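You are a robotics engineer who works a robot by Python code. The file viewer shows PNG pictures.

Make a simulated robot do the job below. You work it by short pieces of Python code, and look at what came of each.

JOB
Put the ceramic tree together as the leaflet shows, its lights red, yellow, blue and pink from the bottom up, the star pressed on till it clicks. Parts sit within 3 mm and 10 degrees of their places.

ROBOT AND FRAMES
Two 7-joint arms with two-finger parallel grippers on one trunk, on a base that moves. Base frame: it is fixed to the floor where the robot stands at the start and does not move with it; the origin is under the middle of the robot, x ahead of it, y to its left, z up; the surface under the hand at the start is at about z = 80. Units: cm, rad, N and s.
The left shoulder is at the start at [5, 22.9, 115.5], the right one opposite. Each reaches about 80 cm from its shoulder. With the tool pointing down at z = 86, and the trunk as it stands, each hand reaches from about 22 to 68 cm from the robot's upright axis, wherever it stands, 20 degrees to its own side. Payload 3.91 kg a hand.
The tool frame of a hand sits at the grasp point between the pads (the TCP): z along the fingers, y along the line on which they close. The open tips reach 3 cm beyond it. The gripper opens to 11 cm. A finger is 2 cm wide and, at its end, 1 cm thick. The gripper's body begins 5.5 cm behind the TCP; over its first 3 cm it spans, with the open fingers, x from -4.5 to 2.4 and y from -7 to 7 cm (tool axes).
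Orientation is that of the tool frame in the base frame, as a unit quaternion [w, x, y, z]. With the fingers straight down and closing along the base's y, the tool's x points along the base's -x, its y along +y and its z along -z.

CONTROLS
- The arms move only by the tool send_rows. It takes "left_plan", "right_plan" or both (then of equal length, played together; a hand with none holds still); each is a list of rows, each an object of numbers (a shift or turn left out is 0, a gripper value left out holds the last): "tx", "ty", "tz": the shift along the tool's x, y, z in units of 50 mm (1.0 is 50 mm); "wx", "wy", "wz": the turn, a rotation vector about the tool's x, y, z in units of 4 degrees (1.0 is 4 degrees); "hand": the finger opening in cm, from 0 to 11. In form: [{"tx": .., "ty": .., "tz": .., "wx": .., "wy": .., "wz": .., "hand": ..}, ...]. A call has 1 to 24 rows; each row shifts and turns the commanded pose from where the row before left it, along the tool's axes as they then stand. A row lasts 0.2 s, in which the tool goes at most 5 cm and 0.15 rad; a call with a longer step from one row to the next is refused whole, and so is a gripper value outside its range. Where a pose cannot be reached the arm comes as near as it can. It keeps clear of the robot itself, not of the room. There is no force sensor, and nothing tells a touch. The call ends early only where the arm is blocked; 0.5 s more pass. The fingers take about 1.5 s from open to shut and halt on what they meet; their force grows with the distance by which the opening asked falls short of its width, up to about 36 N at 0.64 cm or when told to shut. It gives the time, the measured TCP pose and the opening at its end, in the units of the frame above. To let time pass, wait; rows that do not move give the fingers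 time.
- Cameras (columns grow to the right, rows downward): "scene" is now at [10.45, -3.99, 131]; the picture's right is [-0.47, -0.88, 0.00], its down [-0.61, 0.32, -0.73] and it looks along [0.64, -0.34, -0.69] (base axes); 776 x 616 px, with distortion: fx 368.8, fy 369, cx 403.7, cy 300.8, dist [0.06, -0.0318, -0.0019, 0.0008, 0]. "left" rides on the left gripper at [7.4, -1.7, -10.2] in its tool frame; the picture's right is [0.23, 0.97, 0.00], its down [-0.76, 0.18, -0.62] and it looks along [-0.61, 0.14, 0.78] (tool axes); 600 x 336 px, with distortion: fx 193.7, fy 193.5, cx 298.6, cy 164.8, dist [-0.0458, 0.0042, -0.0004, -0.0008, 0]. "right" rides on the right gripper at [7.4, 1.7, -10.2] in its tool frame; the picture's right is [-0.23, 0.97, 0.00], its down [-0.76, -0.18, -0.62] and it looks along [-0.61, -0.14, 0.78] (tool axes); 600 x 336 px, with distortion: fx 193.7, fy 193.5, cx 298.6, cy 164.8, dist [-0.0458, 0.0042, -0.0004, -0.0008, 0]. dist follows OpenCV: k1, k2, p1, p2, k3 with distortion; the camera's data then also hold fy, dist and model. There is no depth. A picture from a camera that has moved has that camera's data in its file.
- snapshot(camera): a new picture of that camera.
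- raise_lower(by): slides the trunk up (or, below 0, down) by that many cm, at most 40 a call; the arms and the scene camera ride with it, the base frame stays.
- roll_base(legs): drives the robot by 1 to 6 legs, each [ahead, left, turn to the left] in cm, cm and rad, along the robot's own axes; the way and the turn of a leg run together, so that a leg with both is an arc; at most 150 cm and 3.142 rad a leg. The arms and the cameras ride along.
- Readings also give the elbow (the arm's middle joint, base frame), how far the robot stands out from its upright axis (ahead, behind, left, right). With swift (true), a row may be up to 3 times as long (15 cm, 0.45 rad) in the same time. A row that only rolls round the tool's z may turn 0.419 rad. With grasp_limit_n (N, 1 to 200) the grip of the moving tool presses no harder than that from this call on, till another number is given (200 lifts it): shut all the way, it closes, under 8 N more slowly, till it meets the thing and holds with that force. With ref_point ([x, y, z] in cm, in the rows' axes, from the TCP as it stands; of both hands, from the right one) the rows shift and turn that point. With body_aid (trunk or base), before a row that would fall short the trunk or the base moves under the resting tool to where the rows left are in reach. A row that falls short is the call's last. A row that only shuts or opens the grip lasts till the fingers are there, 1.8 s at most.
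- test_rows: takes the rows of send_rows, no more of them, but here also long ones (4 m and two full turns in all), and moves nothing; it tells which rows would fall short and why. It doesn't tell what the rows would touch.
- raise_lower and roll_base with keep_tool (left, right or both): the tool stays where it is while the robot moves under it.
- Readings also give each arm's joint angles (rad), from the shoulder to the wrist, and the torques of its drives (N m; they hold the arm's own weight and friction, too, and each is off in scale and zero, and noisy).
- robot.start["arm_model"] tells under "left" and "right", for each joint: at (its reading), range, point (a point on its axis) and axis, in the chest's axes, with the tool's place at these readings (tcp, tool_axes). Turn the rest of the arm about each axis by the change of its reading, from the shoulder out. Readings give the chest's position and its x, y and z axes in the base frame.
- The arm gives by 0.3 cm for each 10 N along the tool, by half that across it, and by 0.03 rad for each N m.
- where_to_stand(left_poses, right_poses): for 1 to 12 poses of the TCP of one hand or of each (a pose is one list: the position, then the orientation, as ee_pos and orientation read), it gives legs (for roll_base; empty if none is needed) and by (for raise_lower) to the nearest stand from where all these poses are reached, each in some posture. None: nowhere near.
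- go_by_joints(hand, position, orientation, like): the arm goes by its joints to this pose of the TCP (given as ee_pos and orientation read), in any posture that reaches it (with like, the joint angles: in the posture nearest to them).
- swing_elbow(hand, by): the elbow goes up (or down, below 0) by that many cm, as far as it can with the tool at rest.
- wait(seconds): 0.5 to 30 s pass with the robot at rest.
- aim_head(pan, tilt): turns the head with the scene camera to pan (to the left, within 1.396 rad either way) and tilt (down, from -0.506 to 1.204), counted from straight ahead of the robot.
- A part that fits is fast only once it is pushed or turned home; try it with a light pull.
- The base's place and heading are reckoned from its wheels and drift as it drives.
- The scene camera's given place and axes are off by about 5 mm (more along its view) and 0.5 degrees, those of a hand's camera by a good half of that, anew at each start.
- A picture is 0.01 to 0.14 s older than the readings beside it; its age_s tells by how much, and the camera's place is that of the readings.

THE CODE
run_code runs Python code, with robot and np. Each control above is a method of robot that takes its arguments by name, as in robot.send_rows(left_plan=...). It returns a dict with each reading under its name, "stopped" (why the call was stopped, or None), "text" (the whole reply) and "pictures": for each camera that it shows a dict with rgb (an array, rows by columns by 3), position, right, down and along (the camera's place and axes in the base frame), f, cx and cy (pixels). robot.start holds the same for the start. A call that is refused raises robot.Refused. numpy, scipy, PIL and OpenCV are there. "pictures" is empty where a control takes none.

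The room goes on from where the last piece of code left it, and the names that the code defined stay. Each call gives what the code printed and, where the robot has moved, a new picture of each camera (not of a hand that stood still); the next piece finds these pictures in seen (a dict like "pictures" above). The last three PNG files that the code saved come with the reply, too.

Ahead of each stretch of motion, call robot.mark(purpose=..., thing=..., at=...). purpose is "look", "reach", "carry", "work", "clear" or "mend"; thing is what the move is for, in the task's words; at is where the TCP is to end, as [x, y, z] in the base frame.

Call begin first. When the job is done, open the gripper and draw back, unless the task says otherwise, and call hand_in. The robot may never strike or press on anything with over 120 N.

Request:
begin()

```text
The code runs in /workdir/runs/start0.
clock: 0.0
left_ee_pos: [40.98, 7.98, 114.51]
left_orientation: [0.0, -0.001, 1.0, 0.0]
left_width: 11.01
left_joint angles: [1.916, 0.48, -1.421, 1.721, -1.211, 1.82, -1.831]
left_joint torques: [12.47, -0.32, 6.47, -1.13, 0.08, 0.18, 0.09]
left_elbow: [31.6, 35.29, 125.57]
right_ee_pos: [40.4, -26.15, 111.58]
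right_orientation: [0.0, 0.001, 1.0, 0.001]
right_width: 10.99
right_joint angles: [-0.407, 2.41, 0.548, 1.909, -0.852, 1.323, -2.491]
right_joint torques: [9.03, 6.09, 5.29, -4.38, -0.04, 0.07, 0.01]
right_elbow: [15.9, -42.87, 136.55]
trunk travel left (down, up): [-37.5, 12.8]
robot x, y, heading: [0.16, 0.23, 0.003]
stands out: [45.4, 29.5, 41.6, 50.3]
chest position: [0.0, 0.17, 115.47]
chest axes: [[1.0, 0.0, 0.0], [0.0, 1.0, 0.0], [0.0, 0.0, 1.0]]
head pan, tilt: [-0.487, 0.759]
at 0 s; pictures: scene, right, left
```

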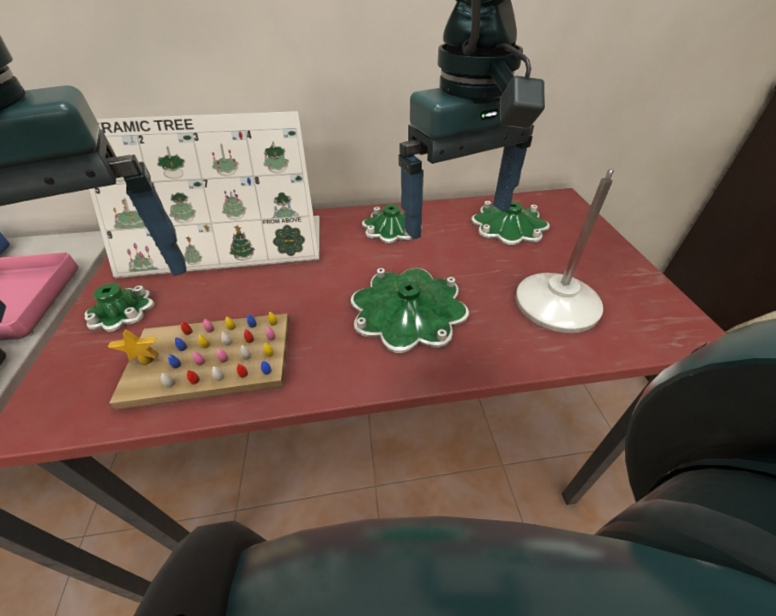

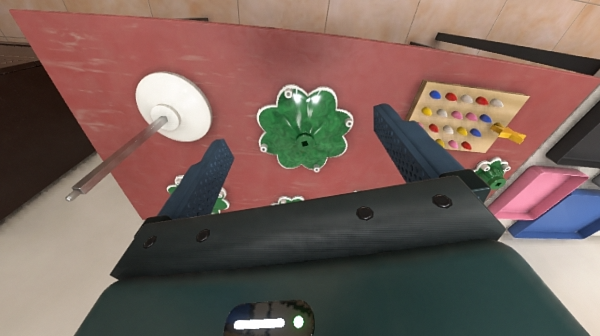

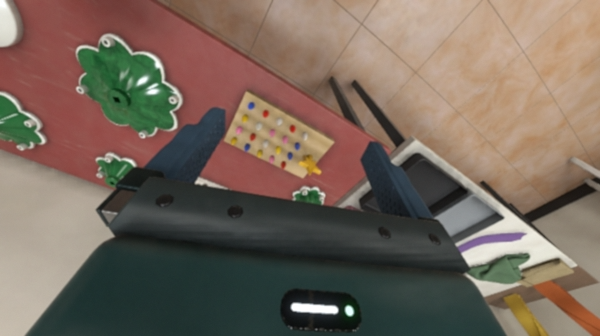

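```python
from PIL import Image
import cv2, json
print(robot.start.keys())
print(robot.start['arm_model'])
P=robot.start['pictures']
for k,v in P.items():
    print(k,{a:(b if a!='rgb' else b.shape) for a,b in v.items()})
def crop(pic,x0,y0,x1,y1,s=4,name='c.png'):
    im=pic['rgb'] if isinstance(pic,dict) else pic
    c=im[y0:y1,x0:x1]
    c=cv2.resize(c,None,fx=s,fy=s,interpolation=cv2.INTER_CUBIC)
    Image.fromarray(c).save(name)
crop(P['scene'],85,100,335,290,5,'a.png')
crop(P['scene'],330,160,640,370,4,'b.png')
crop(P['scene'],70,270,310,420,5,'c.png')
```

```text
dict_keys(['stopped', 'text', 'clock', 'left_ee_pos', 'left_orientation', 'left_width', 'left_joint angles', 'left_joint torques', 'left_elbow', 'right_ee_pos', 'right_orientation', 'right_width', 'right_joint angles', 'right_joint torques', 'right_elbow', 'trunk travel left (down, up)', 'robot x, y, heading', 'stands out', 'chest position', 'chest axes', 'head pan, tilt', 'pictures', 'arm_model'])
{'left': {'at': [1.91707, 0.47927, -1.4214, 1.7202, -1.21056, 1.81968, -1.8305], 'range': [[-1.15192, 2.96706], [-0.40143, 2.56563], [-2.56563, 2.56563], [0.03491, 2.51327], [-2.86234, 2.86234], [-2.00713, 2.00713], [-3.00197, 3.00197]], 'point': [[5.0, 16.46, 0.0], [5.0, 22.9, 0.0], [12.76, 27.19, 2.8], [31.63, 35.44, 9.93], [35.79, 27.11, 12.98], [40.9, 8.01, 18.01], [40.9, 8.0, 12.51]], 'axis': [[0.0, -1.0, 0.0], [-0.3394, 0.0, 0.9406], [-0.8346, -0.4612, -0.3012], [0.4002, -0.1321, -0.9068], [-0.2501, 0.9363, -0.2468], [0.9661, 0.2581, 0.0001], [-0.0003, 0.0004, 1.0]], 'slides': [False, False, False, False, False, False, False], 'tcp': [40.9, 8.0, -0.99], 'tool_axes': [[-1.0, -0.0014, -0.0003], [-0.0014, 1.0, -0.0004], [0.0003, -0.0004, -1.0]]}, 'right': {'at': [-0.40736, 2.41013, 0.54803, 1.90974, -0.85224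, 1.32348, -2.49024], 'range': [[-1.15192, 2.96706], [-0.40143, 2.56563], [-2.56563, 2.56563], [0.03491, 2.51327], [-2.86234, 2.86234], [-2.00713, 2.00713], [-3.00197, 3.00197]], 'point': [[5.0, -16.46, 0.0], [5.0, -22.9, 0.0], [7.74, -29.11, 6.35], [15.98, -42.83, 21.14], [24.56, -38.19, 20.07], [40.29, -26.2, 15.08], [40.29, -26.2, 9.58]], 'axis': [[0.0, -1.0, 0.0], [-0.9182, 0.0, 0.3962], [0.2949, -0.668, 0.6833], [-0.2525, 0.6352, 0.7299], [0.7711, 0.5878, -0.2448], [-0.6062, 0.7953, 0.0001], [0.0, 0.0001, -1.0]], 'slides': [False, False, False, False, False, False, False], 'tcp': [40.29, -26.2, -3.92], 'tool_axes': [[-1.0, 0.0, 0.0], [0.0, 1.0, 0.0001], [0.0, 0.0001, -1.0]]}}
scene {'position': array([ 10.45,  -3.99, 131.  ]), 'right': array([-0.4683, -0.8836,  0.    ]), 'down': array([-0.6082,  0.3223, -0.7254]), 'along': array([ 0.641 , -0.3397, -0.6883]), 'f': 368.8, 'cx': 403.7, 'cy': 300.8, 'fy': 369.0, 'dist': array([ 0.06  , -0.0318, -0.0019,  0.0008,  0.    ]), 'model': 'radial', 'age_s': 0.074, 'rgb': (616, 776, 3)}
right {'position': array([ 32.86, -24.37, 121.76]), 'right': array([ 2.264e-01,  9.740e-01, -7.000e-04]), 'down': array([ 0.7626, -0.1769,  0.6222]), 'along': array([ 0.6059, -0.1413, -0.7829]), 'f': 193.7, 'cx': 298.6, 'cy': 164.8, 'fy': 193.5, 'dist': array([-0.0458,  0.0042, -0.0004, -0.0008,  0.    ]), 'model': 'radial', 'age_s': 0.072, 'rgb': (336, 600, 3)}
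left {'position': array([ 33.72,   6.15, 124.69]), 'right': array([-0.2274,  0.9738, -0.0016]), 'down': array([0.7614, 0.1788, 0.6231]), 'along': array([ 0.607 ,  0.1405, -0.7822]), 'f': 193.7, 'cx': 298.6, 'cy': 164.8, 'fy': 193.5, 'dist': array([-0.0458,  0.0042, -0.0004, -0.0008,  0.    ]), 'model': 'radial', 'age_s': 0.093, 'rgb': (336, 600, 3)}
at 0 s; pictures: a.png, b.png, c.png
```

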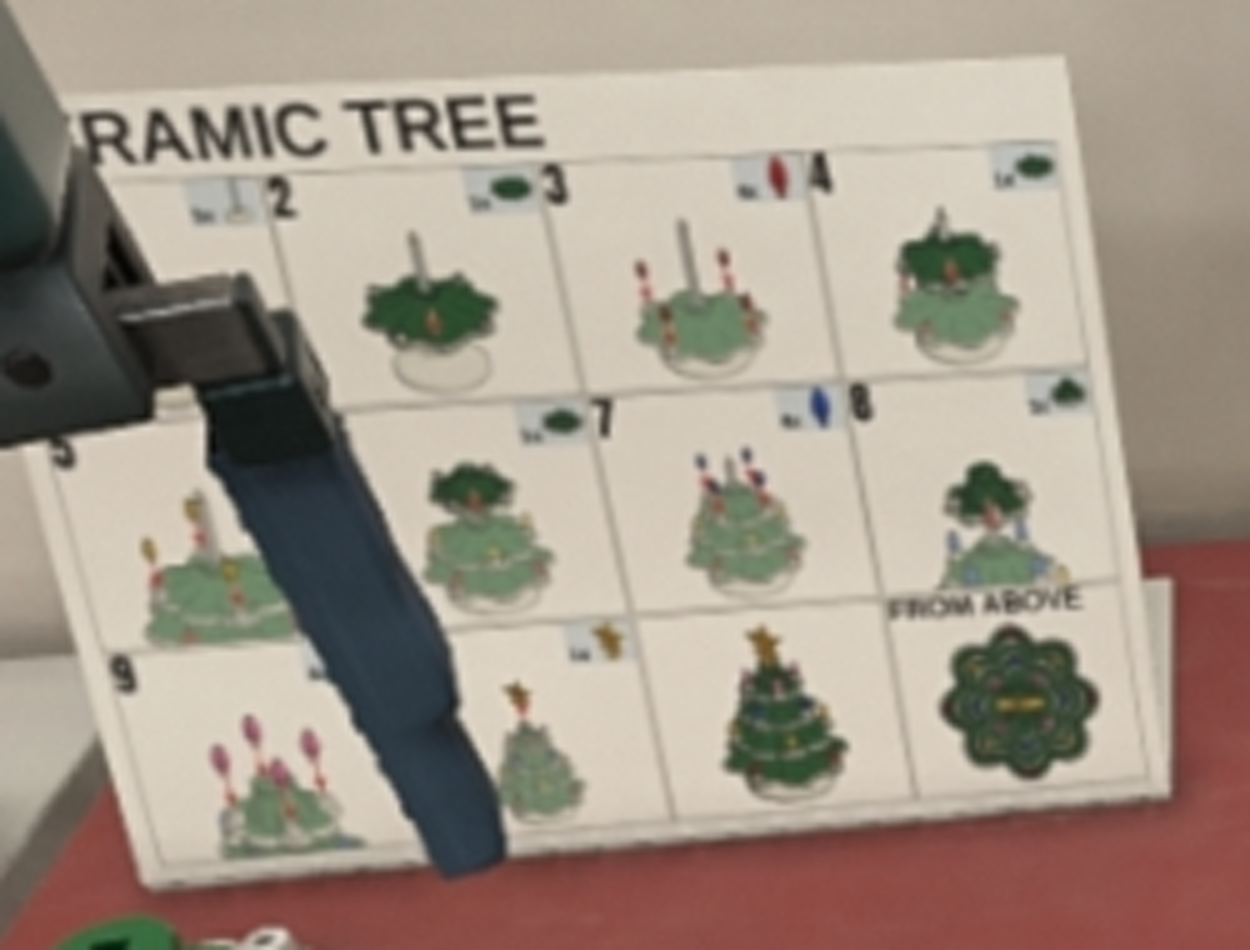

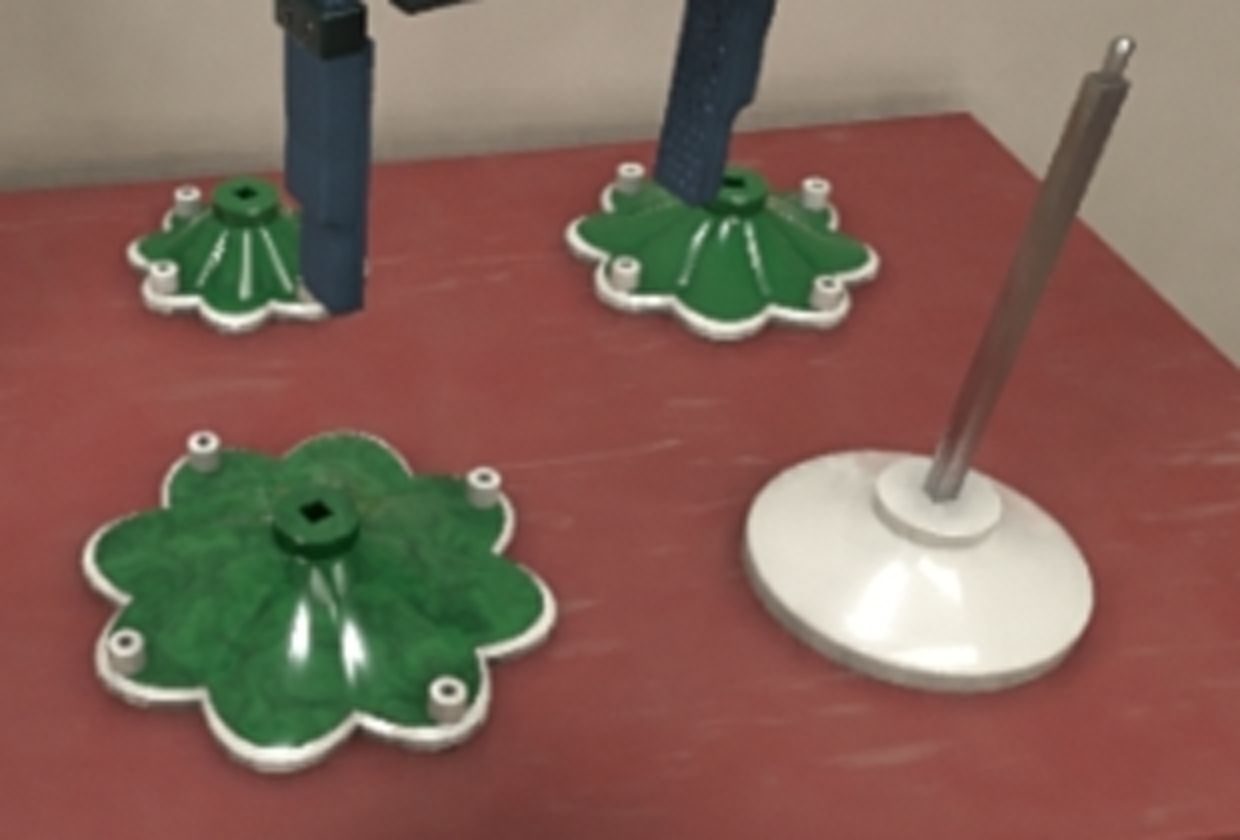

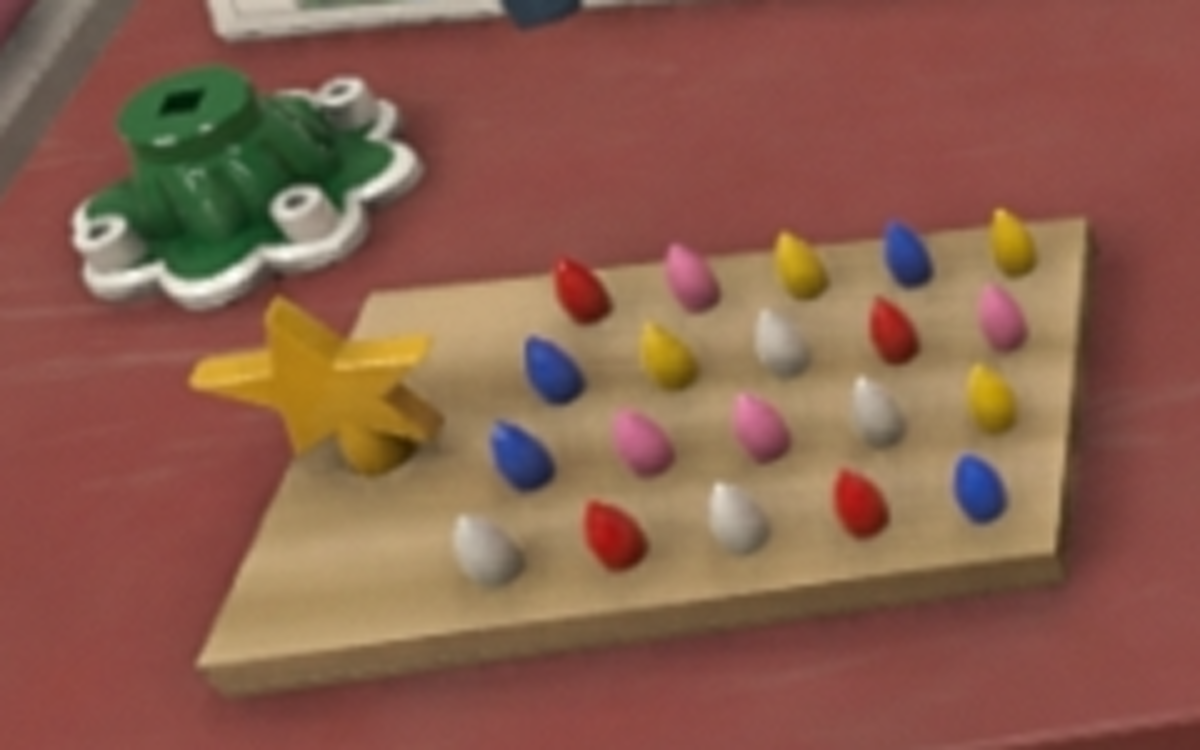

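```python
from scipy.spatial.transform import Rotation as Rot
from scipy.optimize import least_squares
np.set_printoptions(precision=3,suppress=True,linewidth=160)
def camK(p): return np.array([[p['f'],0,p['cx']],[0,p['fy'],p['cy']],[0,0,1.]])
def camR(p):
    R=np.array([p['right'],p['down'],p['along']],float).T
    u,s,vt=np.linalg.svd(R); return u@vt
def proj(p,X):
    X=np.atleast_2d(np.array(X,float)); Xc=(X-p['position'])@camR(p)
    x=Xc[:,0]/Xc[:,2]; y=Xc[:,1]/Xc[:,2]; k1,k2,p1,p2,k3=p['dist']
    r2=x*x+y*y; d=1+k1*r2+k2*r2**2+k3*r2**3
    xd=x*d+2*p1*x*y+p2*(r2+2*x*x); yd=y*d+p1*(r2+2*y*y)+2*p2*x*y
    return np.stack([p['f']*xd+p['cx'],p['fy']*yd+p['cy']],1)
def ray(p,uv):
    uv=np.atleast_2d(np.array(uv,float))
    n=cv2.undistortPointsIter(uv.reshape(-1,1,2),camK(p),np.array(p['dist'],float),None,None,(3,100,1e-10)).reshape(-1,2)
    d=np.c_[n,np.ones(len(n))]@camR(p).T
    return d/np.linalg.norm(d,axis=1,keepdims=True)
def onz(p,uv,z):
    d=ray(p,uv); t=(z-p['position'][2])/d[:,2]
    return p['position']+d*t[:,None]
def tri(obs):
    A=np.zeros((3,3));b=np.zeros(3)
    for p,uv in obs:
        d=ray(p,uv)[0]; M=np.eye(3)-np.outer(d,d); A+=M; b+=M@p['position']
    X=np.linalg.solve(A,b)
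    return X,[ (proj(p,X)[0]-uv).round(1).tolist() for p,uv in obs]
S=P['scene']
for n,uv,z in [('T1',(409,288),85),('T2',(514,206),85),('T3',(391,208),85),('T4',(106,290),84),('base',(565,284),83),('star',(145,360),82),
  ('tray1',(110,403),81.5),('tray2',(281,381),81.5),('tray3',(287,314),81.5),('tray4',(144,329),81.5),('tblFR',(572,188),80),('tblNR',(722,333),80),('tblNL',(0,459),80),('leafL',(114,277),80),('leafR',(319,259),80)]:
    print(n,onz(S,uv,z))
crop(P['right'],40,50,380,230,4,'a.png')
crop(P['right'],390,60,560,210,6,'b.png')
crop(P['left'],0,20,350,220,4,'c.png')
```

```text
T1 [[ 55.908 -29.209  85.   ]]
T2 [[ 70.409 -66.349  85.   ]]
T3 [[ 83.901 -39.39   85.   ]]
T4 [[82.668 20.515 84.   ]]
base [[ 44.527 -57.866  83.   ]]
star [[63.346 15.481 82.   ]]
tray1 [[57.417 20.365 81.5  ]]
tray2 [[49.361 -2.706 81.5  ]]
tray3 [[63.582 -7.449 81.5  ]]
tray4 [[71.602 15.654 81.5  ]]
tblFR [[ 76.932 -94.253  80.   ]]
tblNR [[ 23.728 -75.547  80.   ]]
tblNL [[55.906 34.226 80.   ]]
leafL [[92.75  21.292 80.   ]]
leafR [[ 79.12  -18.606  80.   ]]
at 0 s; pictures: a.png, b.png, c.png
```

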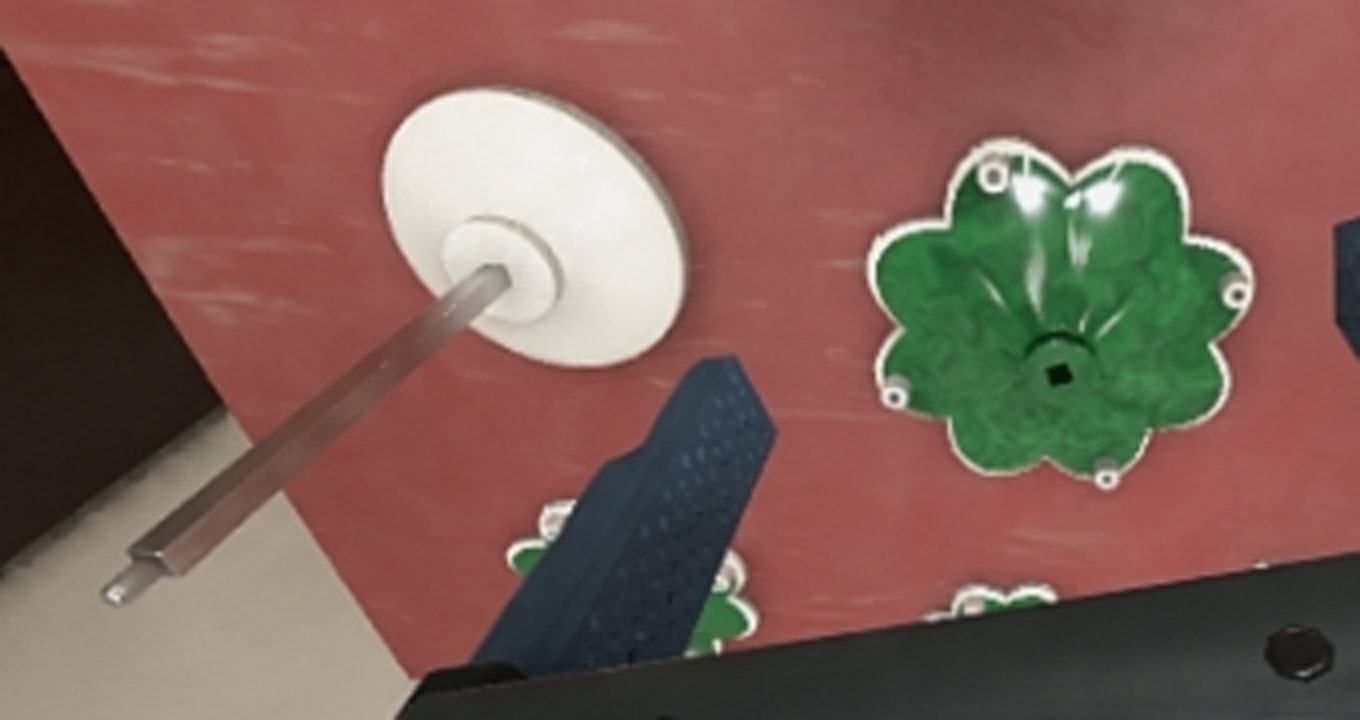

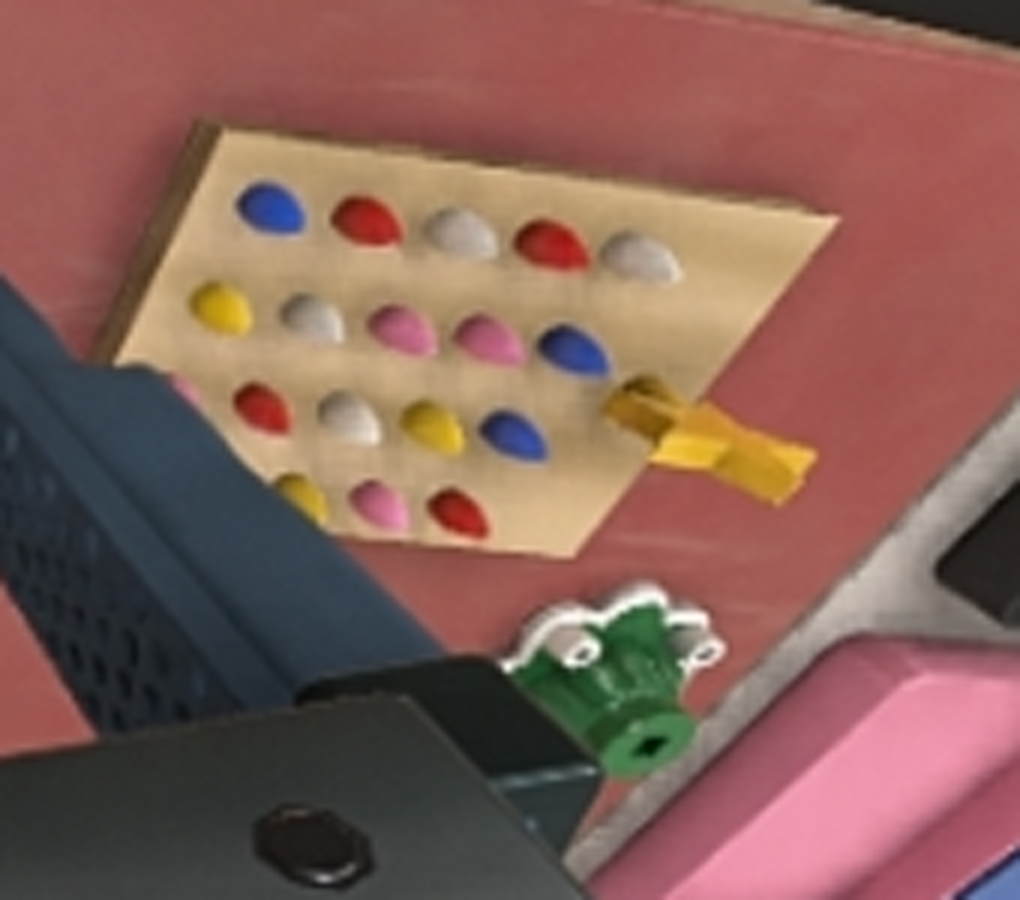

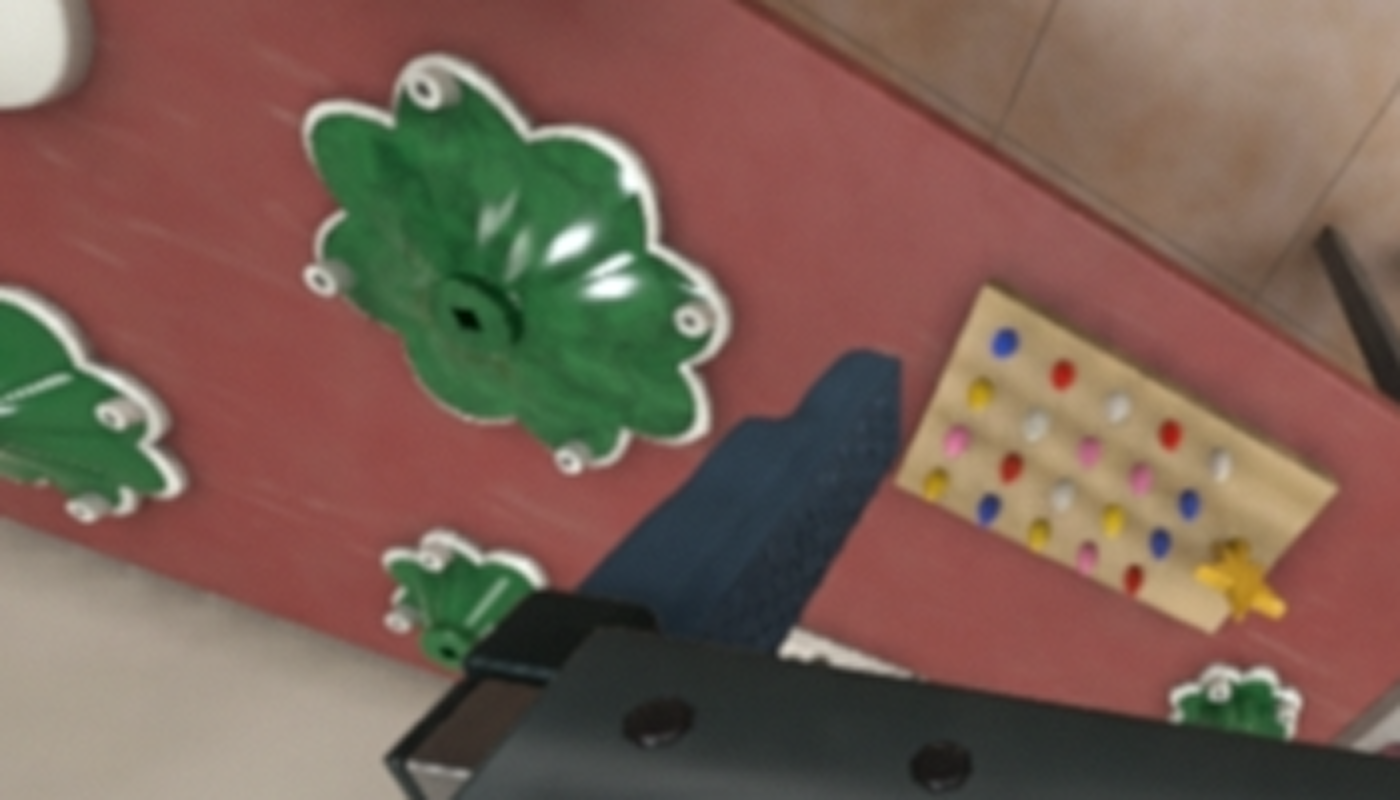

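```python
R0=P['right'];L0=P['left']
def uvc(x,y,x0,y0,s): return ((x+0.5)/s-0.5+x0,(y+0.5)/s-0.5+y0)
sb=lambda x,y:(S,uvc(x,y,330,160,4)); sc=lambda x,y:(S,uvc(x,y,70,270,5))
ra=lambda x,y:(R0,uvc(x,y,40,50,4)); rb=lambda x,y:(R0,uvc(x,y,390,60,6)); lc=lambda x,y:(L0,uvc(x,y,0,20,4))
pts={'T1hole':[sb(315,512),ra(1059,374),lc(467,319)],
'T1s_a':[sb(448,690),ra(993,175),lc(425,90)],
'T1s_b':[sb(125,641),ra(1237,294),lc(691,321)],
'T1s_c':[sb(203,442),ra(1106,479),lc(569,461)],
'T1s_d':[sb(484,480),ra(894,397),lc(319,278)],
'rodtip':[sb(1123,42),ra(112,597)],
'rodsh':[sb(1107,80),ra(155,563)],
'rodfoot':[sb(941,493),ra(497,272)],
'T4hole':[sc(183,102),rb(650,745)],
'T3hole':[sb(244,192),lc(447,652)],
'trayNR':[sc(1056,552),rb(222,128),lc(988,287)],
'trayNL':[sc(197,663),rb(838,217),lc(1337,490)],
'trayFL':[sc(371,294),rb(574,556),lc(1214,633)],
'trayFR':[sc(1086,218),lc(897,484)],
'blue_tip':[sc(967,455),rb(303,228)],
'white_tip':[sc(461,515),rb(681,279)],
'startip':[sc(277,298),rb(800,475)],
}
for k,v in pts.items():
    print(k,*tri(v))
```

```text
T1hole [ 55.558 -28.511  85.426] [[-1.8, 0.9], [-0.7, 1.0], [-1.1, -1.1]]
T1s_a [ 45.204 -29.543  82.582] [[-1.7, 1.7], [-0.3, 1.9], [-2.1, -1.8]]
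T1s_b [ 54.39  -18.122  82.828] [[-2.3, 1.4], [-0.7, 1.5], [-1.5, -1.4]]
T1s_c [ 65.893 -27.487  82.611] [[-1.7, 0.9], [-0.6, 0.7], [-1.0, -0.6]]
T1s_d [ 56.569 -38.919  82.499] [[-1.2, 0.8], [-0.5, 0.5], [-0.9, -0.4]]
rodtip [ 42.949 -55.158 107.168] [[0.4, -0.6], [0.8, -0.5]]
rodsh [ 43.058 -55.3   105.635] [[0.3, -0.4], [0.6, -0.3]]
rodfoot [ 42.492 -54.398  86.218] [[-0.3, 0.1], [-0.3, -0.0]]
T4hole [77.669 18.794 87.188] [[0.2, 0.2], [0.1, 0.2]]
T3hole [ 83.962 -39.306  84.992] [[-0.0, 0.4], [-0.2, 0.2]]
trayNR [48.91  -2.176 82.343] [[-3.7, 1.4], [-1.1, 2.5], [-1.6, -2.5]]
trayNL [56.229 20.163 83.136] [[-3.8, 0.6], [-0.6, 2.4], [-0.8, -2.4]]
trayFL [69.85  15.544 83.186] [[-3.6, 0.5], [-0.4, 1.2], [-1.1, -1.5]]
trayFR [64.702 -7.394 80.487] [[-0.5, 0.9], [-0.7, 0.4]]
blue_tip [50.48  -1.356 86.377] [[-0.5, -0.4], [-0.3, -0.4]]
white_tip [54.89  11.684 86.496] [[-0.1, -0.1], [-0.0, -0.1]]
startip [60.276 13.926 91.317] [[1.3, 1.4], [0.9, 1.1]]
at 0 s; pictures: none, as the robot has not moved
```

```python
print('legs',onz(L0,(333,78),0),onz(L0,(353,82),0),onz(S,(570,500),0))
print('edge',onz(S,[(0,459),(200,430),(400,396),(600,358),(722,333)],80))
AM=robot.start['arm_model']
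def fk(side,q,chest=(0,0,115.47),full=False):
    m=AM[side]; Rr=np.eye(3); t=np.zeros(3); pts=[];axs=[]
    for i in range(7):
        a=np.array(m['axis'][i]);a=a/np.linalg.norm(a); p=np.array(m['point'][i])
        pts.append(Rr@p+t+chest); axs.append(Rr@a)
        Ri=Rot.from_rotvec(a*(q[i]-m['at'][i])).as_matrix()
        t=t+Rr@(p-Ri@p); Rr=Rr@Ri
    pos=Rr@np.array(m['tcp'])+t+chest; Rt=Rr@np.array(m['tool_axes']).T
    return (pos,Rt,np.array(pts),np.array(axs)) if full else (pos,Rt)
def q2R(q): return Rot.from_quat([q[1],q[2],q[3],q[0]]).as_matrix()
def R2q(R):
    q=Rot.from_matrix(R).as_quat(); return [float(q[3]),float(q[0]),float(q[1]),float(q[2])]
def Rtool(az,tilt=0):
    # camera side (tool +x) toward azimuth az (deg) when upright; tilt leans the fingers toward az, camera on top
    a=np.radians(az);t=np.radians(tilt); h=np.array([np.cos(a),np.sin(a),0]);up=np.array([0,0,1.])
    z=np.sin(t)*h-np.cos(t)*up; x=np.cos(t)*h+np.sin(t)*up
    return np.array([x,np.cross(z,x),z]).T
def pose(p,R): return [float(v) for v in p]+R2q(R)
def tp(p,az,tilt=55):
    R=Rtool(az,tilt); return pose(np.array(p)-2.3*R[:,2],R)
poses=[tp((55.6,-28.5,85),-15),tp((70.4,-66.3,85),-45),tp((84,-39.3,85),-20),tp((78,19,86),30),tp((42.7,-54.8,114),-55),tp((42.7,-54.8,89),-55),
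pose((50,-1,86),Rtool(-17)),pose((66,9,86),Rtool(-17)),pose((48,-64,91),Rtool(-55)),pose((37,-46,91),Rtool(125)),pose((52,-49,91),Rtool(35)),pose((34,-60,91),Rtool(-145))]
print(robot.where_to_stand(right_poses=poses))
```

```text
legs [[59.601 33.598  0.   ]] [[58.909 46.445 -0.   ]] [[ 24.094 -72.258   0.   ]]
edge [[ 55.906  34.226  80.   ]
 [ 47.703   9.679  80.   ]
 [ 38.959 -18.436  80.   ]
 [ 29.741 -52.046  80.   ]
 [ 23.728 -75.547  80.   ]]
{'stopped': None, 'text': 'legs: [[15.0, 0.0, 0.0], [0.0, 0.0, 0.262]]\nby: 0.0', 'legs': [[15.0, 0.0, 0.0], [0.0, 0.0, 0.262]], 'by': 0.0, 'pictures': {}}
at 0 s; pictures: scene
```

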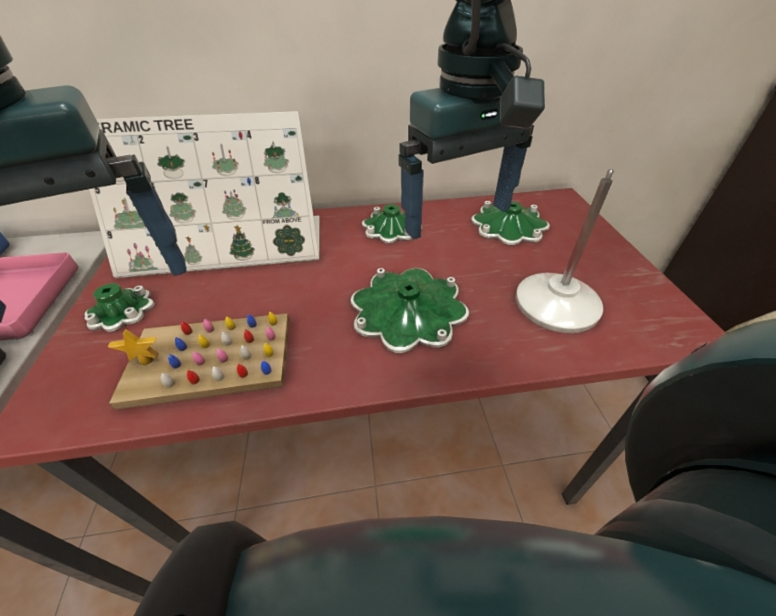

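```python
def shifted(ps,dx,dy,h):
    Rz=Rot.from_euler('z',h).as_matrix()
    return [pose(Rz.T@(np.array(p[:3])-[dx,dy,0]),Rz.T@q2R(p[3:])) for p in ps]
named={'T1':tp((55.6,-28.5,85),10),'T2':tp((70.4,-66.3,85),-35),'T3':tp((84,-39.3,85),-10),'T4':tp((78,19,86),35),'rodhi':tp((42.7,-54.8,114),-15),'rodlo':tp((42.7,-54.8,89),-15),
'tr1':pose((50,-1,86),Rtool(-17)),'tr2':pose((66,9,86),Rtool(-17)),'tr2hi':pose((66,9,95),Rtool(-17)),'s1':pose((48,-64,91),Rtool(-55)),'s2':pose((37,-46,91),Rtool(80)),'s3':pose((52,-49,91),Rtool(35)),'s4':pose((34,-60,91),Rtool(-100)),'top':pose((42.7,-54.8,118),Rtool(0))}
for st in [(15,2,0),(18,2,0),(17,4,0.0),(15,0,0.15)]:
    out={}
    for k,p in named.items():
        r=robot.where_to_stand(right_poses=shifted([p],*st))
        if r['legs'] or r['by']: out[k]=(r['legs'],r['by'])
    print(st,out)
```

```text
(15, 2, 0) {'T2': ([[7.5, 0.0, 0.0]], 0.0), 'T3': ([[7.5, 0.0, 0.0]], 0.0), 'T4': ([[7.5, 7.5, 0.0]], 0.0), 'tr2': ([[7.5, 7.5, 0.0]], 0.0), 'tr2hi': ([[0.0, 0.0, 0.262]], 0.0), 's1': ([[0.0, -7.5, 0.0]], 0.0)}
(18, 2, 0) {'T2': ([[7.5, 0.0, 0.0]], 0.0), 'T3': ([], -10.0), 'T4': ([[7.5, 0.0, 0.0]], 0.0), 'tr2': ([[7.5, 0.0, 0.0]], 0.0), 'tr2hi': ([[0.0, 7.5, 0.0]], 0.0), 's1': ([[7.5, 0.0, 0.0]], 0.0)}
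(17, 4, 0.0) {'T2': ([[0.0, -7.5, 0.0]], 0.0), 'T3': ([], -10.0), 'T4': ([[7.5, 0.0, 0.0]], 0.0), 'tr2': ([[7.5, 0.0, 0.0]], 0.0), 'tr2hi': ([[0.0, 7.5, 0.0]], 0.0), 's1': ([[0.0, -7.5, 0.0]], 0.0)}
(15, 0, 0.15) {'T2': ([], -10.0), 'T4': ([[7.5, 0.0, 0.0]], 0.0), 'tr2': ([[7.5, 0.0, 0.0]], 0.0), 'tr2hi': ([[0.0, 0.0, 0.262]], 0.0)}
at 0 s; pictures: scene
```

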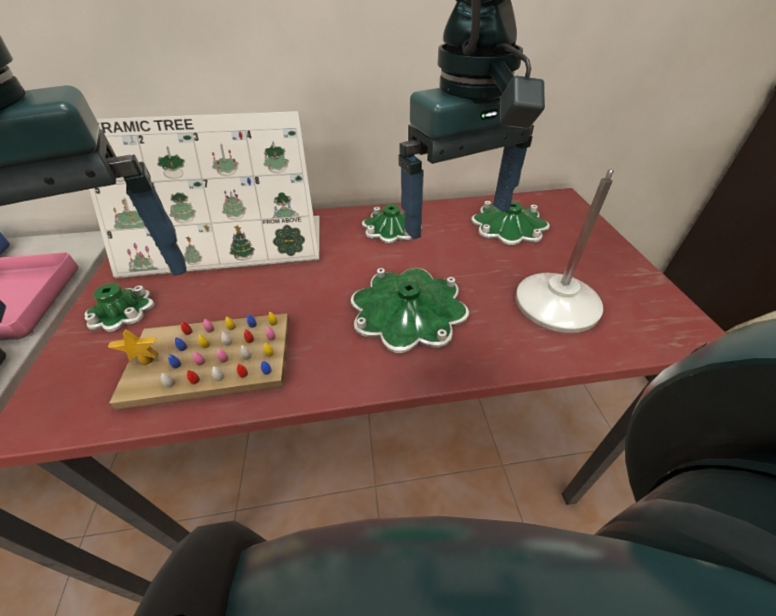

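```python
def row_between(p0,R0_,p1,R1_):
    t=R0_.T@(np.array(p1)-np.array(p0))/5.0; w=np.degrees(Rot.from_matrix(R0_.T@R1_).as_rotvec())/4.0
    return dict(tx=float(t[0]),ty=float(t[1]),tz=float(t[2]),wx=float(w[0]),wy=float(w[1]),wz=float(w[2]))
st0=robot.start
pr=np.array(st0['right_ee_pos']);Rr0=q2R(st0['right_orientation'])
for k in ['T2','T3','T4','tr2','tr2hi','s1','T1','rodlo','rodhi']:
    p=shifted([named[k]],18,2,0)[0]
    r=robot.test_rows(right_plan=[row_between(pr,Rr0,p[:3],q2R(p[3:]))])
    print(k,r['text'])
m=AM['right']
for q4 in [0.035,0.3,0.6,0.9,1.2,2.0,2.5]:
    q=list(m['at']);q[3]=q4
    _,_,pts_,_=fk('right',q,full=True); print(q4,np.linalg.norm(pts_[5]-pts_[1]))
```

```text
T2 right hand would fall short: row 1 (row 1: joint 7 at its end (1 is at the shoulder); short by 37.0 cm and 1.955 rad; another posture of the arm reaches the last pose; with body_aid the robot looks for a place from which the rows are in reach)
T3 right hand would fall short: row 1 (row 1: joint 7 at its end (1 is at the shoulder); short by 27.2 cm and 2.164 rad; another posture of the arm reaches the last pose; with body_aid the robot looks for a place from which the rows are in reach)
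T4 right hand would fall short: row 1 (row 1: joint 1, 2 at its end (1 is at the shoulder); short by 25.8 cm and 1.292 rad; another posture of the arm reaches the last pose; with body_aid the robot looks for a place from which the rows are in reach)
tr2 right hand would fall short: row 1 (row 1: joint 1, 7 at its end (1 is at the shoulder); short by 27.4 cm and 1.833 rad; another posture of the arm reaches the last pose; with body_aid the robot looks for a place from which the rows are in reach)
tr2hi right hand would fall short: row 1 (row 1: joint 1, 7 at its end (1 is at the shoulder); short by 24.3 cm and 1.833 rad; the last pose is in reach with the trunk moved by 5.0 cm; with body_aid the robot looks for a place from which the rows are in reach)
s1 right hand would fall short: row 1 (row 1: joint 7 at its end (1 is at the shoulder); short by 35.2 cm and 1.676 rad; another posture of the arm reaches the last pose; with body_aid the robot looks for a place from which the rows are in reach)
T1 every row is in reach
rodlo right hand would fall short: row 1 (row 1: joint 7 at its end (1 is at the shoulder); short by 27.9 cm and 1.99 rad; another posture of the arm reaches the last pose; with body_aid the robot looks for a place from which the rows are in reach)
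rodhi right hand would fall short: row 1 (row 1: joint 6, 7 at its end (1 is at the shoulder); short by 24.9 cm and 2.094 rad; another posture of the arm reaches the last pose; with body_aid the robot looks for a place from which the rows are in reach)
0.035 61.05920916150758
0.3 60.91241436288443
0.6 59.458798016002845
0.9 56.67025783913297
1.2 52.60948039242012
2.0 36.33863630958656
2.5 23.05558830140075
at 0 s; pictures: scene
```

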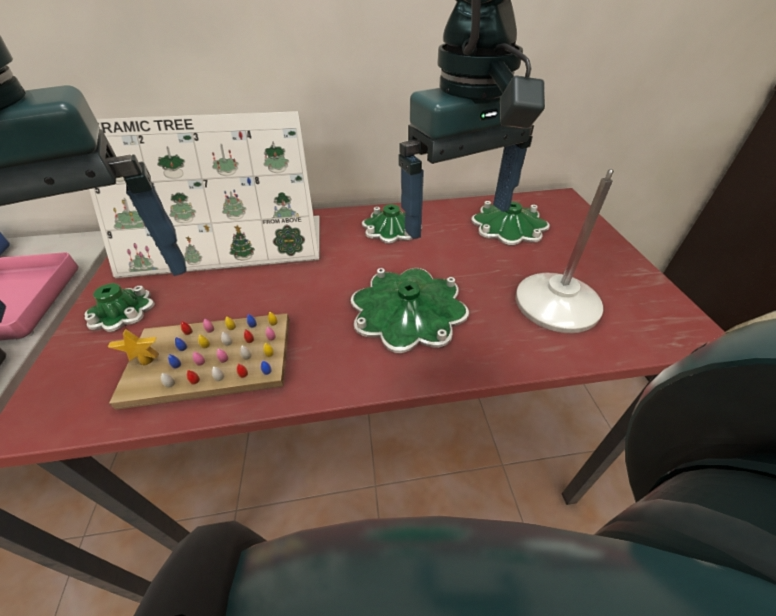

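```python
LO=np.array(AM['right']['range'])[:,0];HI=np.array(AM['right']['range'])[:,1]
def ik_all(p,R,n=40,side='right',chest=(0,0,115.47),seed=0):
    rng=np.random.default_rng(seed); sols=[]
    for i in range(n):
        q0=LO+(HI-LO)*rng.uniform(0.1,0.9,7)
        def f(q):
            pp,RR=fk(side,q,chest); return np.r_[(pp-p)/10,Rot.from_matrix(RR@R.T).as_rotvec()]
        r=least_squares(f,q0,bounds=(LO,HI),max_nfev=60)
        if r.cost<1e-6:
            e=fk(side,r.x,chest,True)[2][3]; sols.append((min((r.x-LO).min(),(HI-r.x).min()),r.x,e))
    return sorted(sols,key=lambda s:-s[0])
for k in ['tr2hi','tr2','T4']:
    p=shifted([named[k]],18,2,0)[0]
    s=ik_all(np.array(p[:3]),q2R(p[3:]),25)
    print(k,len(s))
    for a in s[:8]: print('  ',round(a[0],2),a[1],a[2])
def test_path(wps,p0=None,R0_=None):
    rows=[];p,R=p0,R0_
    for w in wps:
        rows.append(row_between(p,R,w[:3],q2R(w[3:])));p,R=np.array(w[:3]),q2R(w[3:])
    return robot.test_rows(right_plan=rows)['text']
for k in ['T2','T3','T4','tr2','tr2hi','s1','T1','rodlo','rodhi']:
    p=shifted([named[k]],18,2,0)[0]
    print(k,test_path([pose((42,-26,102),Rtool(80)),p],pr,Rr0))
```

```text
tr2hi 14
   0.39 [ 1.549 -0.011 -1.589  1.214 -1.585  1.546  1.522] [ 35.962 -20.547 114.763]
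   0.39 [ 1.592 -0.014 -1.653  1.214 -1.522  1.501  1.522] [ 35.961 -20.486 115.978]
   0.39 [ 1.48  -0.014 -1.489  1.214  1.457 -1.617 -1.624] [ 35.853 -20.486 112.841]
   0.36 [ 1.749 -0.045 -1.885  1.214 -1.284  1.339  1.494] [ 35.497 -19.603 120.344]
   0.34 [ 1.795 -0.062 -1.954  1.214 -1.21   1.291  1.477] [ 35.217 -19.139 121.593]
   0.33 [ 1.807 -0.067 -1.973  1.214  1.953 -1.278 -1.67 ] [ 35.128 -18.995 121.931]
   0.31 [ 1.863 -0.093 -2.059  1.214  2.051 -1.221 -1.698] [ 34.664 -18.254 123.417]
   0.3 [ 1.39  -0.027 -1.356  1.214  1.323 -1.709 -1.641] [ 35.505 -20.108 110.342]
tr2 13
   0.37 [ 1.378 -0.032 -1.642  1.147 -1.721  1.434  1.494] [ 35.313 -19.907 109.402]
   0.37 [ 1.252 -0.035 -1.447  1.147  1.226 -1.559 -1.68 ] [ 34.43  -19.816 106.032]
   0.36 [ 1.461 -0.044 -1.772  1.147 -1.591  1.347  1.501] [ 35.651 -19.588 111.699]
   0.33 [ 1.13  -0.063 -1.254  1.147 -2.115  1.676  1.406] [ 33.13  -19.052 102.878]
   0.29 [ 1.641 -0.109 -2.063  1.148 -1.282  1.151  1.473] [ 35.61  -17.781 116.691]
   0.29 [ 1.644 -0.11  -2.067  1.147  1.864 -1.149 -1.669] [ 35.602 -17.748 116.753]
   0.28 [ 1.656 -0.117 -2.087  1.147  1.887 -1.136 -1.674] [ 35.556 -17.567 117.08 ]
   0.28 [ 1.663 -0.121 -2.099  1.148 -1.241  1.128  1.465] [ 35.525 -17.457 117.271]
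T4 10
   0.37 [ 1.18  -0.03  -1.587  1.15   0.423 -0.711 -2.114] [ 33.58  -19.981 103.666]
   0.35 [ 1.352 -0.056 -1.855  1.15   0.491 -0.631 -1.855] [ 34.984 -19.257 108.232]
   0.33 [ 1.393 -0.069 -1.921  1.15   0.504 -0.61  -1.787] [ 35.186 -18.882 109.357]
   0.32 [ 1.415 -0.078 -1.956  1.15   0.51  -0.598 -1.75 ] [ 35.271 -18.646 109.968]
   0.27 [ 0.812 -0.136 -0.998  1.15   0.203 -0.836 -2.654] [ 27.874 -17.043  95.292]
   0.25 [ 1.544 -0.146 -2.172  1.15   0.529 -0.523 -1.505] [ 35.381 -16.743 113.524]
   0.2 [ 1.322 -0.048 -1.808  1.15  -2.66   0.646  1.239] [ 34.801 -19.479 107.416]
   0.12 [ 1.124 -0.031 -1.5    1.15  -2.745  0.733  0.948] [ 32.949 -19.937 102.249]
T2 every row is in reach
T3 right hand would fall short: row 2 (row 2: joint 1, 5 at its end (1 is at the shoulder); short by 4.4 cm and 0.262 rad; another posture of the arm reaches the last pose; with body_aid the robot looks for a place from which the rows are in reach)
T4 right hand would fall short: row 2 (row 2: joint 1, 2 at its end (1 is at the shoulder); short by 27.6 cm and 0.716 rad; another posture of the arm reaches the last pose; with body_aid the robot looks for a place from which the rows are in reach)
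tr2 right hand would fall short: row 2 (row 2: joint 1, 2 at its end (1 is at the shoulder); short by 23.3 cm and 1.065 rad; another posture of the arm reaches the last pose; with body_aid the robot looks for a place from which the rows are in reach)
tr2hi right hand would fall short: row 2 (row 2: joint 1, 2 at its end (1 is at the shoulder); short by 20.4 cm and 1.012 rad; the last pose is in reach with the trunk moved by 5.0 cm; with body_aid the robot looks for a place from which the rows are in reach)
s1 every row is in reach
T1 every row is in reach
rodlo every row is in reach
rodhi every row is in reach
at 0 s; pictures: scene
```

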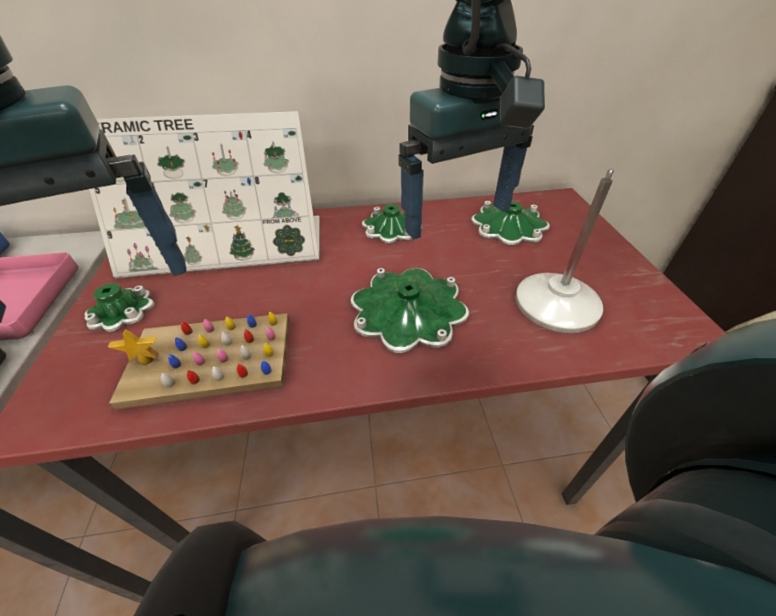

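```python
def ik_best(p,R,q0,chest=(0,0,115.47),w=0.02):
    def f(q):
        pp,RR=fk('right',q,chest)
        mar=np.minimum(q-LO,HI-q)
        return np.r_[(pp-p)/2,5*Rot.from_matrix(RR@R.T).as_rotvec(), w/(mar+0.02), w/(max(1.57-q[1],0)+0.05)]
    r=least_squares(f,np.clip(q0,LO+0.01,HI-0.01),bounds=(LO,HI),max_nfev=100)
    pp,RR,pts_,_=fk('right',r.x,chest,True)
    return r.x,np.linalg.norm(pp-p),pts_[3]
named['rodlo']=tp((42.7,-54.8,89),-20);named['rodhi']=tp((42.7,-54.8,114),-20)
named['s4hi']=pose((34,-60,101),Rtool(-100)); named['s2hi']=pose((39,-50,106),Rtool(100))
for st in [(16,2,0),(19,-1,-0.15),(17,-4,0)]:
    print(st)
    for k,p in named.items():
        p=shifted([p],*st)[0]
        q,e,el=ik_best(np.array(p[:3]),q2R(p[3:]),np.array([1.6,0.6,-1.5,1.5,-1.3,1.3,1.0]))
        print('  %6s'%k,q.round(2),'err %.2f'%e,'margin %.2f'%min((q-LO).min(),(HI-q).min()),el.round(0))
```

```text
(16, 2, 0)
      T1 [-0.44  0.24  0.33  2.34 -2.53  1.03 -0.26] err 0.01 margin 0.17 [ -6. -31.  88.]
      T2 [ 0.35  1.12 -0.38  1.17 -2.59  0.58  0.78] err 0.00 margin 0.28 [ 12. -50. 103.]
      T3 [ 1.01  0.9  -1.27  1.26 -2.65  0.59  1.02] err 0.01 margin 0.21 [ 23. -46. 105.]
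      T4 [ 1.36 -0.09 -1.87  1.04 -2.57  0.56  1.22] err 0.00 margin 0.29 [ 35. -18. 108.]
   rodhi [ 2.19  2.29 -1.36  2.23 -1.71  1.42  0.21] err 0.00 margin 0.28 [-11. -48. 105.]
   rodlo [ 1.61  2.4  -2.12  2.18 -2.56  0.28  0.76] err 0.01 margin 0.17 [-17. -45. 114.]
     tr1 [ 1.49  0.36 -1.84  1.99 -1.77  1.33  1.95] err 0.00 margin 0.53 [ 35. -32. 112.]
     tr2 [ 1.41 -0.07 -1.68  1.03 -1.66  1.4   1.42] err 0.00 margin 0.33 [ 35. -19. 110.]
   tr2hi [ 1.64 -0.05 -1.73  1.1  -1.44  1.46  1.44] err 0.00 margin 0.35 [ 36. -19. 117.]
      s1 [ 0.18  1.71 -0.57  1.29 -1.32  1.25  0.59] err 0.00 margin 0.76 [  6. -54. 119.]
      s2 [ 0.89  2.09 -1.35  2.24 -1.55  1.07 -1.21] err 0.00 margin 0.28 [ -5. -51. 124.]
      s3 [ 2.14  1.55 -2.32  1.72 -1.58  1.43 -0.44] err 0.20 margin 0.24 [  8. -54. 115.]
      s4 [ 0.8   2.11 -1.41  1.78 -1.27  1.01  1.36] err 0.00 margin 0.46 [ -5. -51. 126.]
     top [ 0.47  2.23 -0.43  1.59 -0.99  1.68 -0.25] err 0.00 margin 0.33 [ -2. -48. 133.]
    s4hi [ 1.06  2.19 -1.24  1.78 -1.31  1.42  1.37] err 0.00 margin 0.38 [ -9. -49. 124.]
    s2hi [ 0.94  2.15 -0.91  2.03 -1.22  1.52 -1.76] err 0.00 margin 0.41 [ -7. -50. 126.]
(19, -1, -0.15)
      T1 [-0.36  0.1   0.14  2.37 -2.66  1.11 -0.35] err 0.02 margin 0.14 [ -4. -26.  86.]
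      T2 [ 0.74  1.12 -0.97  1.29 -2.68  0.62  1.08] err 0.01 margin 0.18 [ 16. -50. 105.]
      T3 [ 1.24  0.73 -1.63  1.29 -2.7   0.61  1.26] err 0.01 margin 0.16 [ 28. -42. 107.]
      T4 [ 1.16 -0.33 -1.61  0.86 -2.63  0.6   0.89] err 0.11 margin 0.07 [ 31. -11. 104.]
   rodhi [ 1.97  2.2  -1.31  2.35 -1.65  1.24  0.35] err 0.01 margin 0.17 [-10. -49. 110.]
   rodlo [ 1.8   2.33 -2.23  2.29 -2.57  0.43  0.65] err 0.01 margin 0.23 [-14. -46. 110.]
     tr1 [ 1.46  0.11 -1.82  1.89 -1.76  1.36  1.96] err 0.00 margin 0.51 [ 36. -24. 112.]
     tr2 [ 1.32 -0.33 -1.57  0.88 -1.81  1.46  1.37] err 0.11 margin 0.07 [ 33. -11. 108.]
   tr2hi [ 1.54 -0.32 -1.58  0.94 -1.6   1.54  1.41] err 0.06 margin 0.08 [ 34. -11. 115.]
      s1 [ 2.04  1.49 -2.25  1.43 -1.5   1.37  0.73] err 0.03 margin 0.31 [  9. -54. 116.]
      s2 [ 0.68  1.94 -1.09  2.33 -1.61  1.11 -1.07] err 0.01 margin 0.18 [ -0. -52. 123.]
      s3 [ 1.84  1.39 -2.05  1.83 -1.58  1.35 -0.33] err 0.00 margin 0.51 [ 12. -53. 117.]
      s4 [ 0.76  2.01 -1.25  1.91 -1.39  1.06  1.5 ] err 0.00 margin 0.55 [ -2. -52. 124.]
     top [ 0.3   2.2  -0.16  1.7  -0.95  1.66 -0.14] err 0.00 margin 0.35 [  2. -48. 133.]
    s4hi [ 0.91  2.1  -1.06  1.92 -1.3   1.39  1.47] err 0.00 margin 0.47 [ -5. -51. 125.]
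    s2hi [ 0.69  2.06 -0.62  2.13 -1.19  1.48 -1.66] err 0.00 margin 0.38 [ -2. -51. 127.]
(17, -4, 0)
      T1 [-0.42 -0.09  0.25  2.43 -2.72  1.12 -0.44] err 0.05 margin 0.09 [ -6. -21.  86.]
      T2 [ 0.27  1.2  -0.47  1.43 -2.74  0.7   1.12] err 0.02 margin 0.12 [ 10. -52. 104.]
      T3 [ 1.29  0.87 -1.72  1.39 -2.75  0.67  1.43] err 0.02 margin 0.12 [ 26. -45. 109.]
      T4 [ 1.24 -0.28 -1.69  0.81 -2.59  0.6   1.03] err 0.02 margin 0.13 [ 33. -13. 106.]
   rodhi [ 2.24  2.31 -1.31  2.43 -1.68  1.52  0.36] err 0.05 margin 0.08 [-11. -47. 104.]
   rodlo [ 1.65  2.49 -2.19  2.37 -2.74  0.4   0.85] err 0.08 margin 0.08 [-18. -43. 112.]
     tr1 [ 1.47  0.17 -1.82  1.87 -1.74  1.35  2.03] err 0.00 margin 0.57 [ 36. -26. 112.]
     tr2 [ 1.34 -0.27 -1.59  0.81 -1.76  1.45  1.39] err 0.02 margin 0.13 [ 34. -13. 109.]
   tr2hi [ 1.56 -0.24 -1.61  0.89 -1.56  1.53  1.44] err 0.01 margin 0.16 [ 35. -13. 115.]
      s1 [ 0.4   1.81 -0.82  1.59 -1.34  1.17  0.79] err 0.00 margin 0.76 [  4. -53. 121.]
      s2 [ 0.86  2.07 -1.32  2.43 -1.64  1.08 -0.98] err 0.05 margin 0.09 [ -5. -51. 124.]
      s3 [ 2.13  1.55 -2.32  1.93 -1.62  1.42 -0.23] err 0.17 margin 0.24 [  8. -54. 116.]
      s4 [ 0.91  2.19 -1.47  2.03 -1.41  1.01  1.56] err 0.00 margin 0.38 [ -8. -49. 126.]
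     top [ 0.58  2.24 -0.4   1.81 -0.96  1.7  -0.05] err 0.00 margin 0.31 [ -4. -48. 132.]
    s4hi [ 1.24  2.26 -1.29  2.03 -1.38  1.5   1.55] err 0.00 margin 0.31 [-12. -48. 122.]
    s2hi [ 1.    2.16 -0.88  2.24 -1.2   1.54 -1.57] err 0.00 margin 0.27 [ -8. -49. 125.]
at 0 s; pictures: none, as the robot has not moved
```

```python
robot.mark(purpose="reach",thing="largest tier of the ceramic tree",at=[56.4,-25.2,111.6])
r=robot.roll_base(legs=[[16,1,0]])
print(r['text']); last=r
```

```text
clock: 1.7
left_ee_pos: [57.12, 8.85, 114.41]
left_orientation: [0.0, -0.001, 1.0, 0.0]
left_width: 11.01
left_joint angles: [1.916, 0.48, -1.421, 1.721, -1.211, 1.82, -1.831]
left_joint torques: [12.25, -0.39, 6.04, -1.02, 0.09, 0.24, 0.06]
left_elbow: [47.76, 36.62, 125.2]
right_ee_pos: [56.49, -25.28, 111.51]
right_orientation: [0.0, 0.001, 1.0, 0.001]
right_width: 10.99
right_joint angles: [-0.407, 2.41, 0.548, 1.909, -0.852, 1.323, -2.491]
right_joint torques: [9.18, 5.67, 5.14, -4.44, -0.03, 0.07, -0.01]
right_elbow: [32.42, -41.95, 136.54]
trunk travel left (down, up): [-37.5, 12.8]
robot x, y, heading: [16.13, 0.76, -0.0]
stands out: [45.4, 29.5, 41.6, 50.3]
chest position: [16.14, 0.95, 115.5]
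chest axes: [[1.0, 0.0001, -0.0004], [-0.0001, 1.0, 0.0], [0.0004, 0.0, 1.0]]
head pan, tilt: [-0.487, 0.759]
at 2 s; pictures: scene, right, left
```

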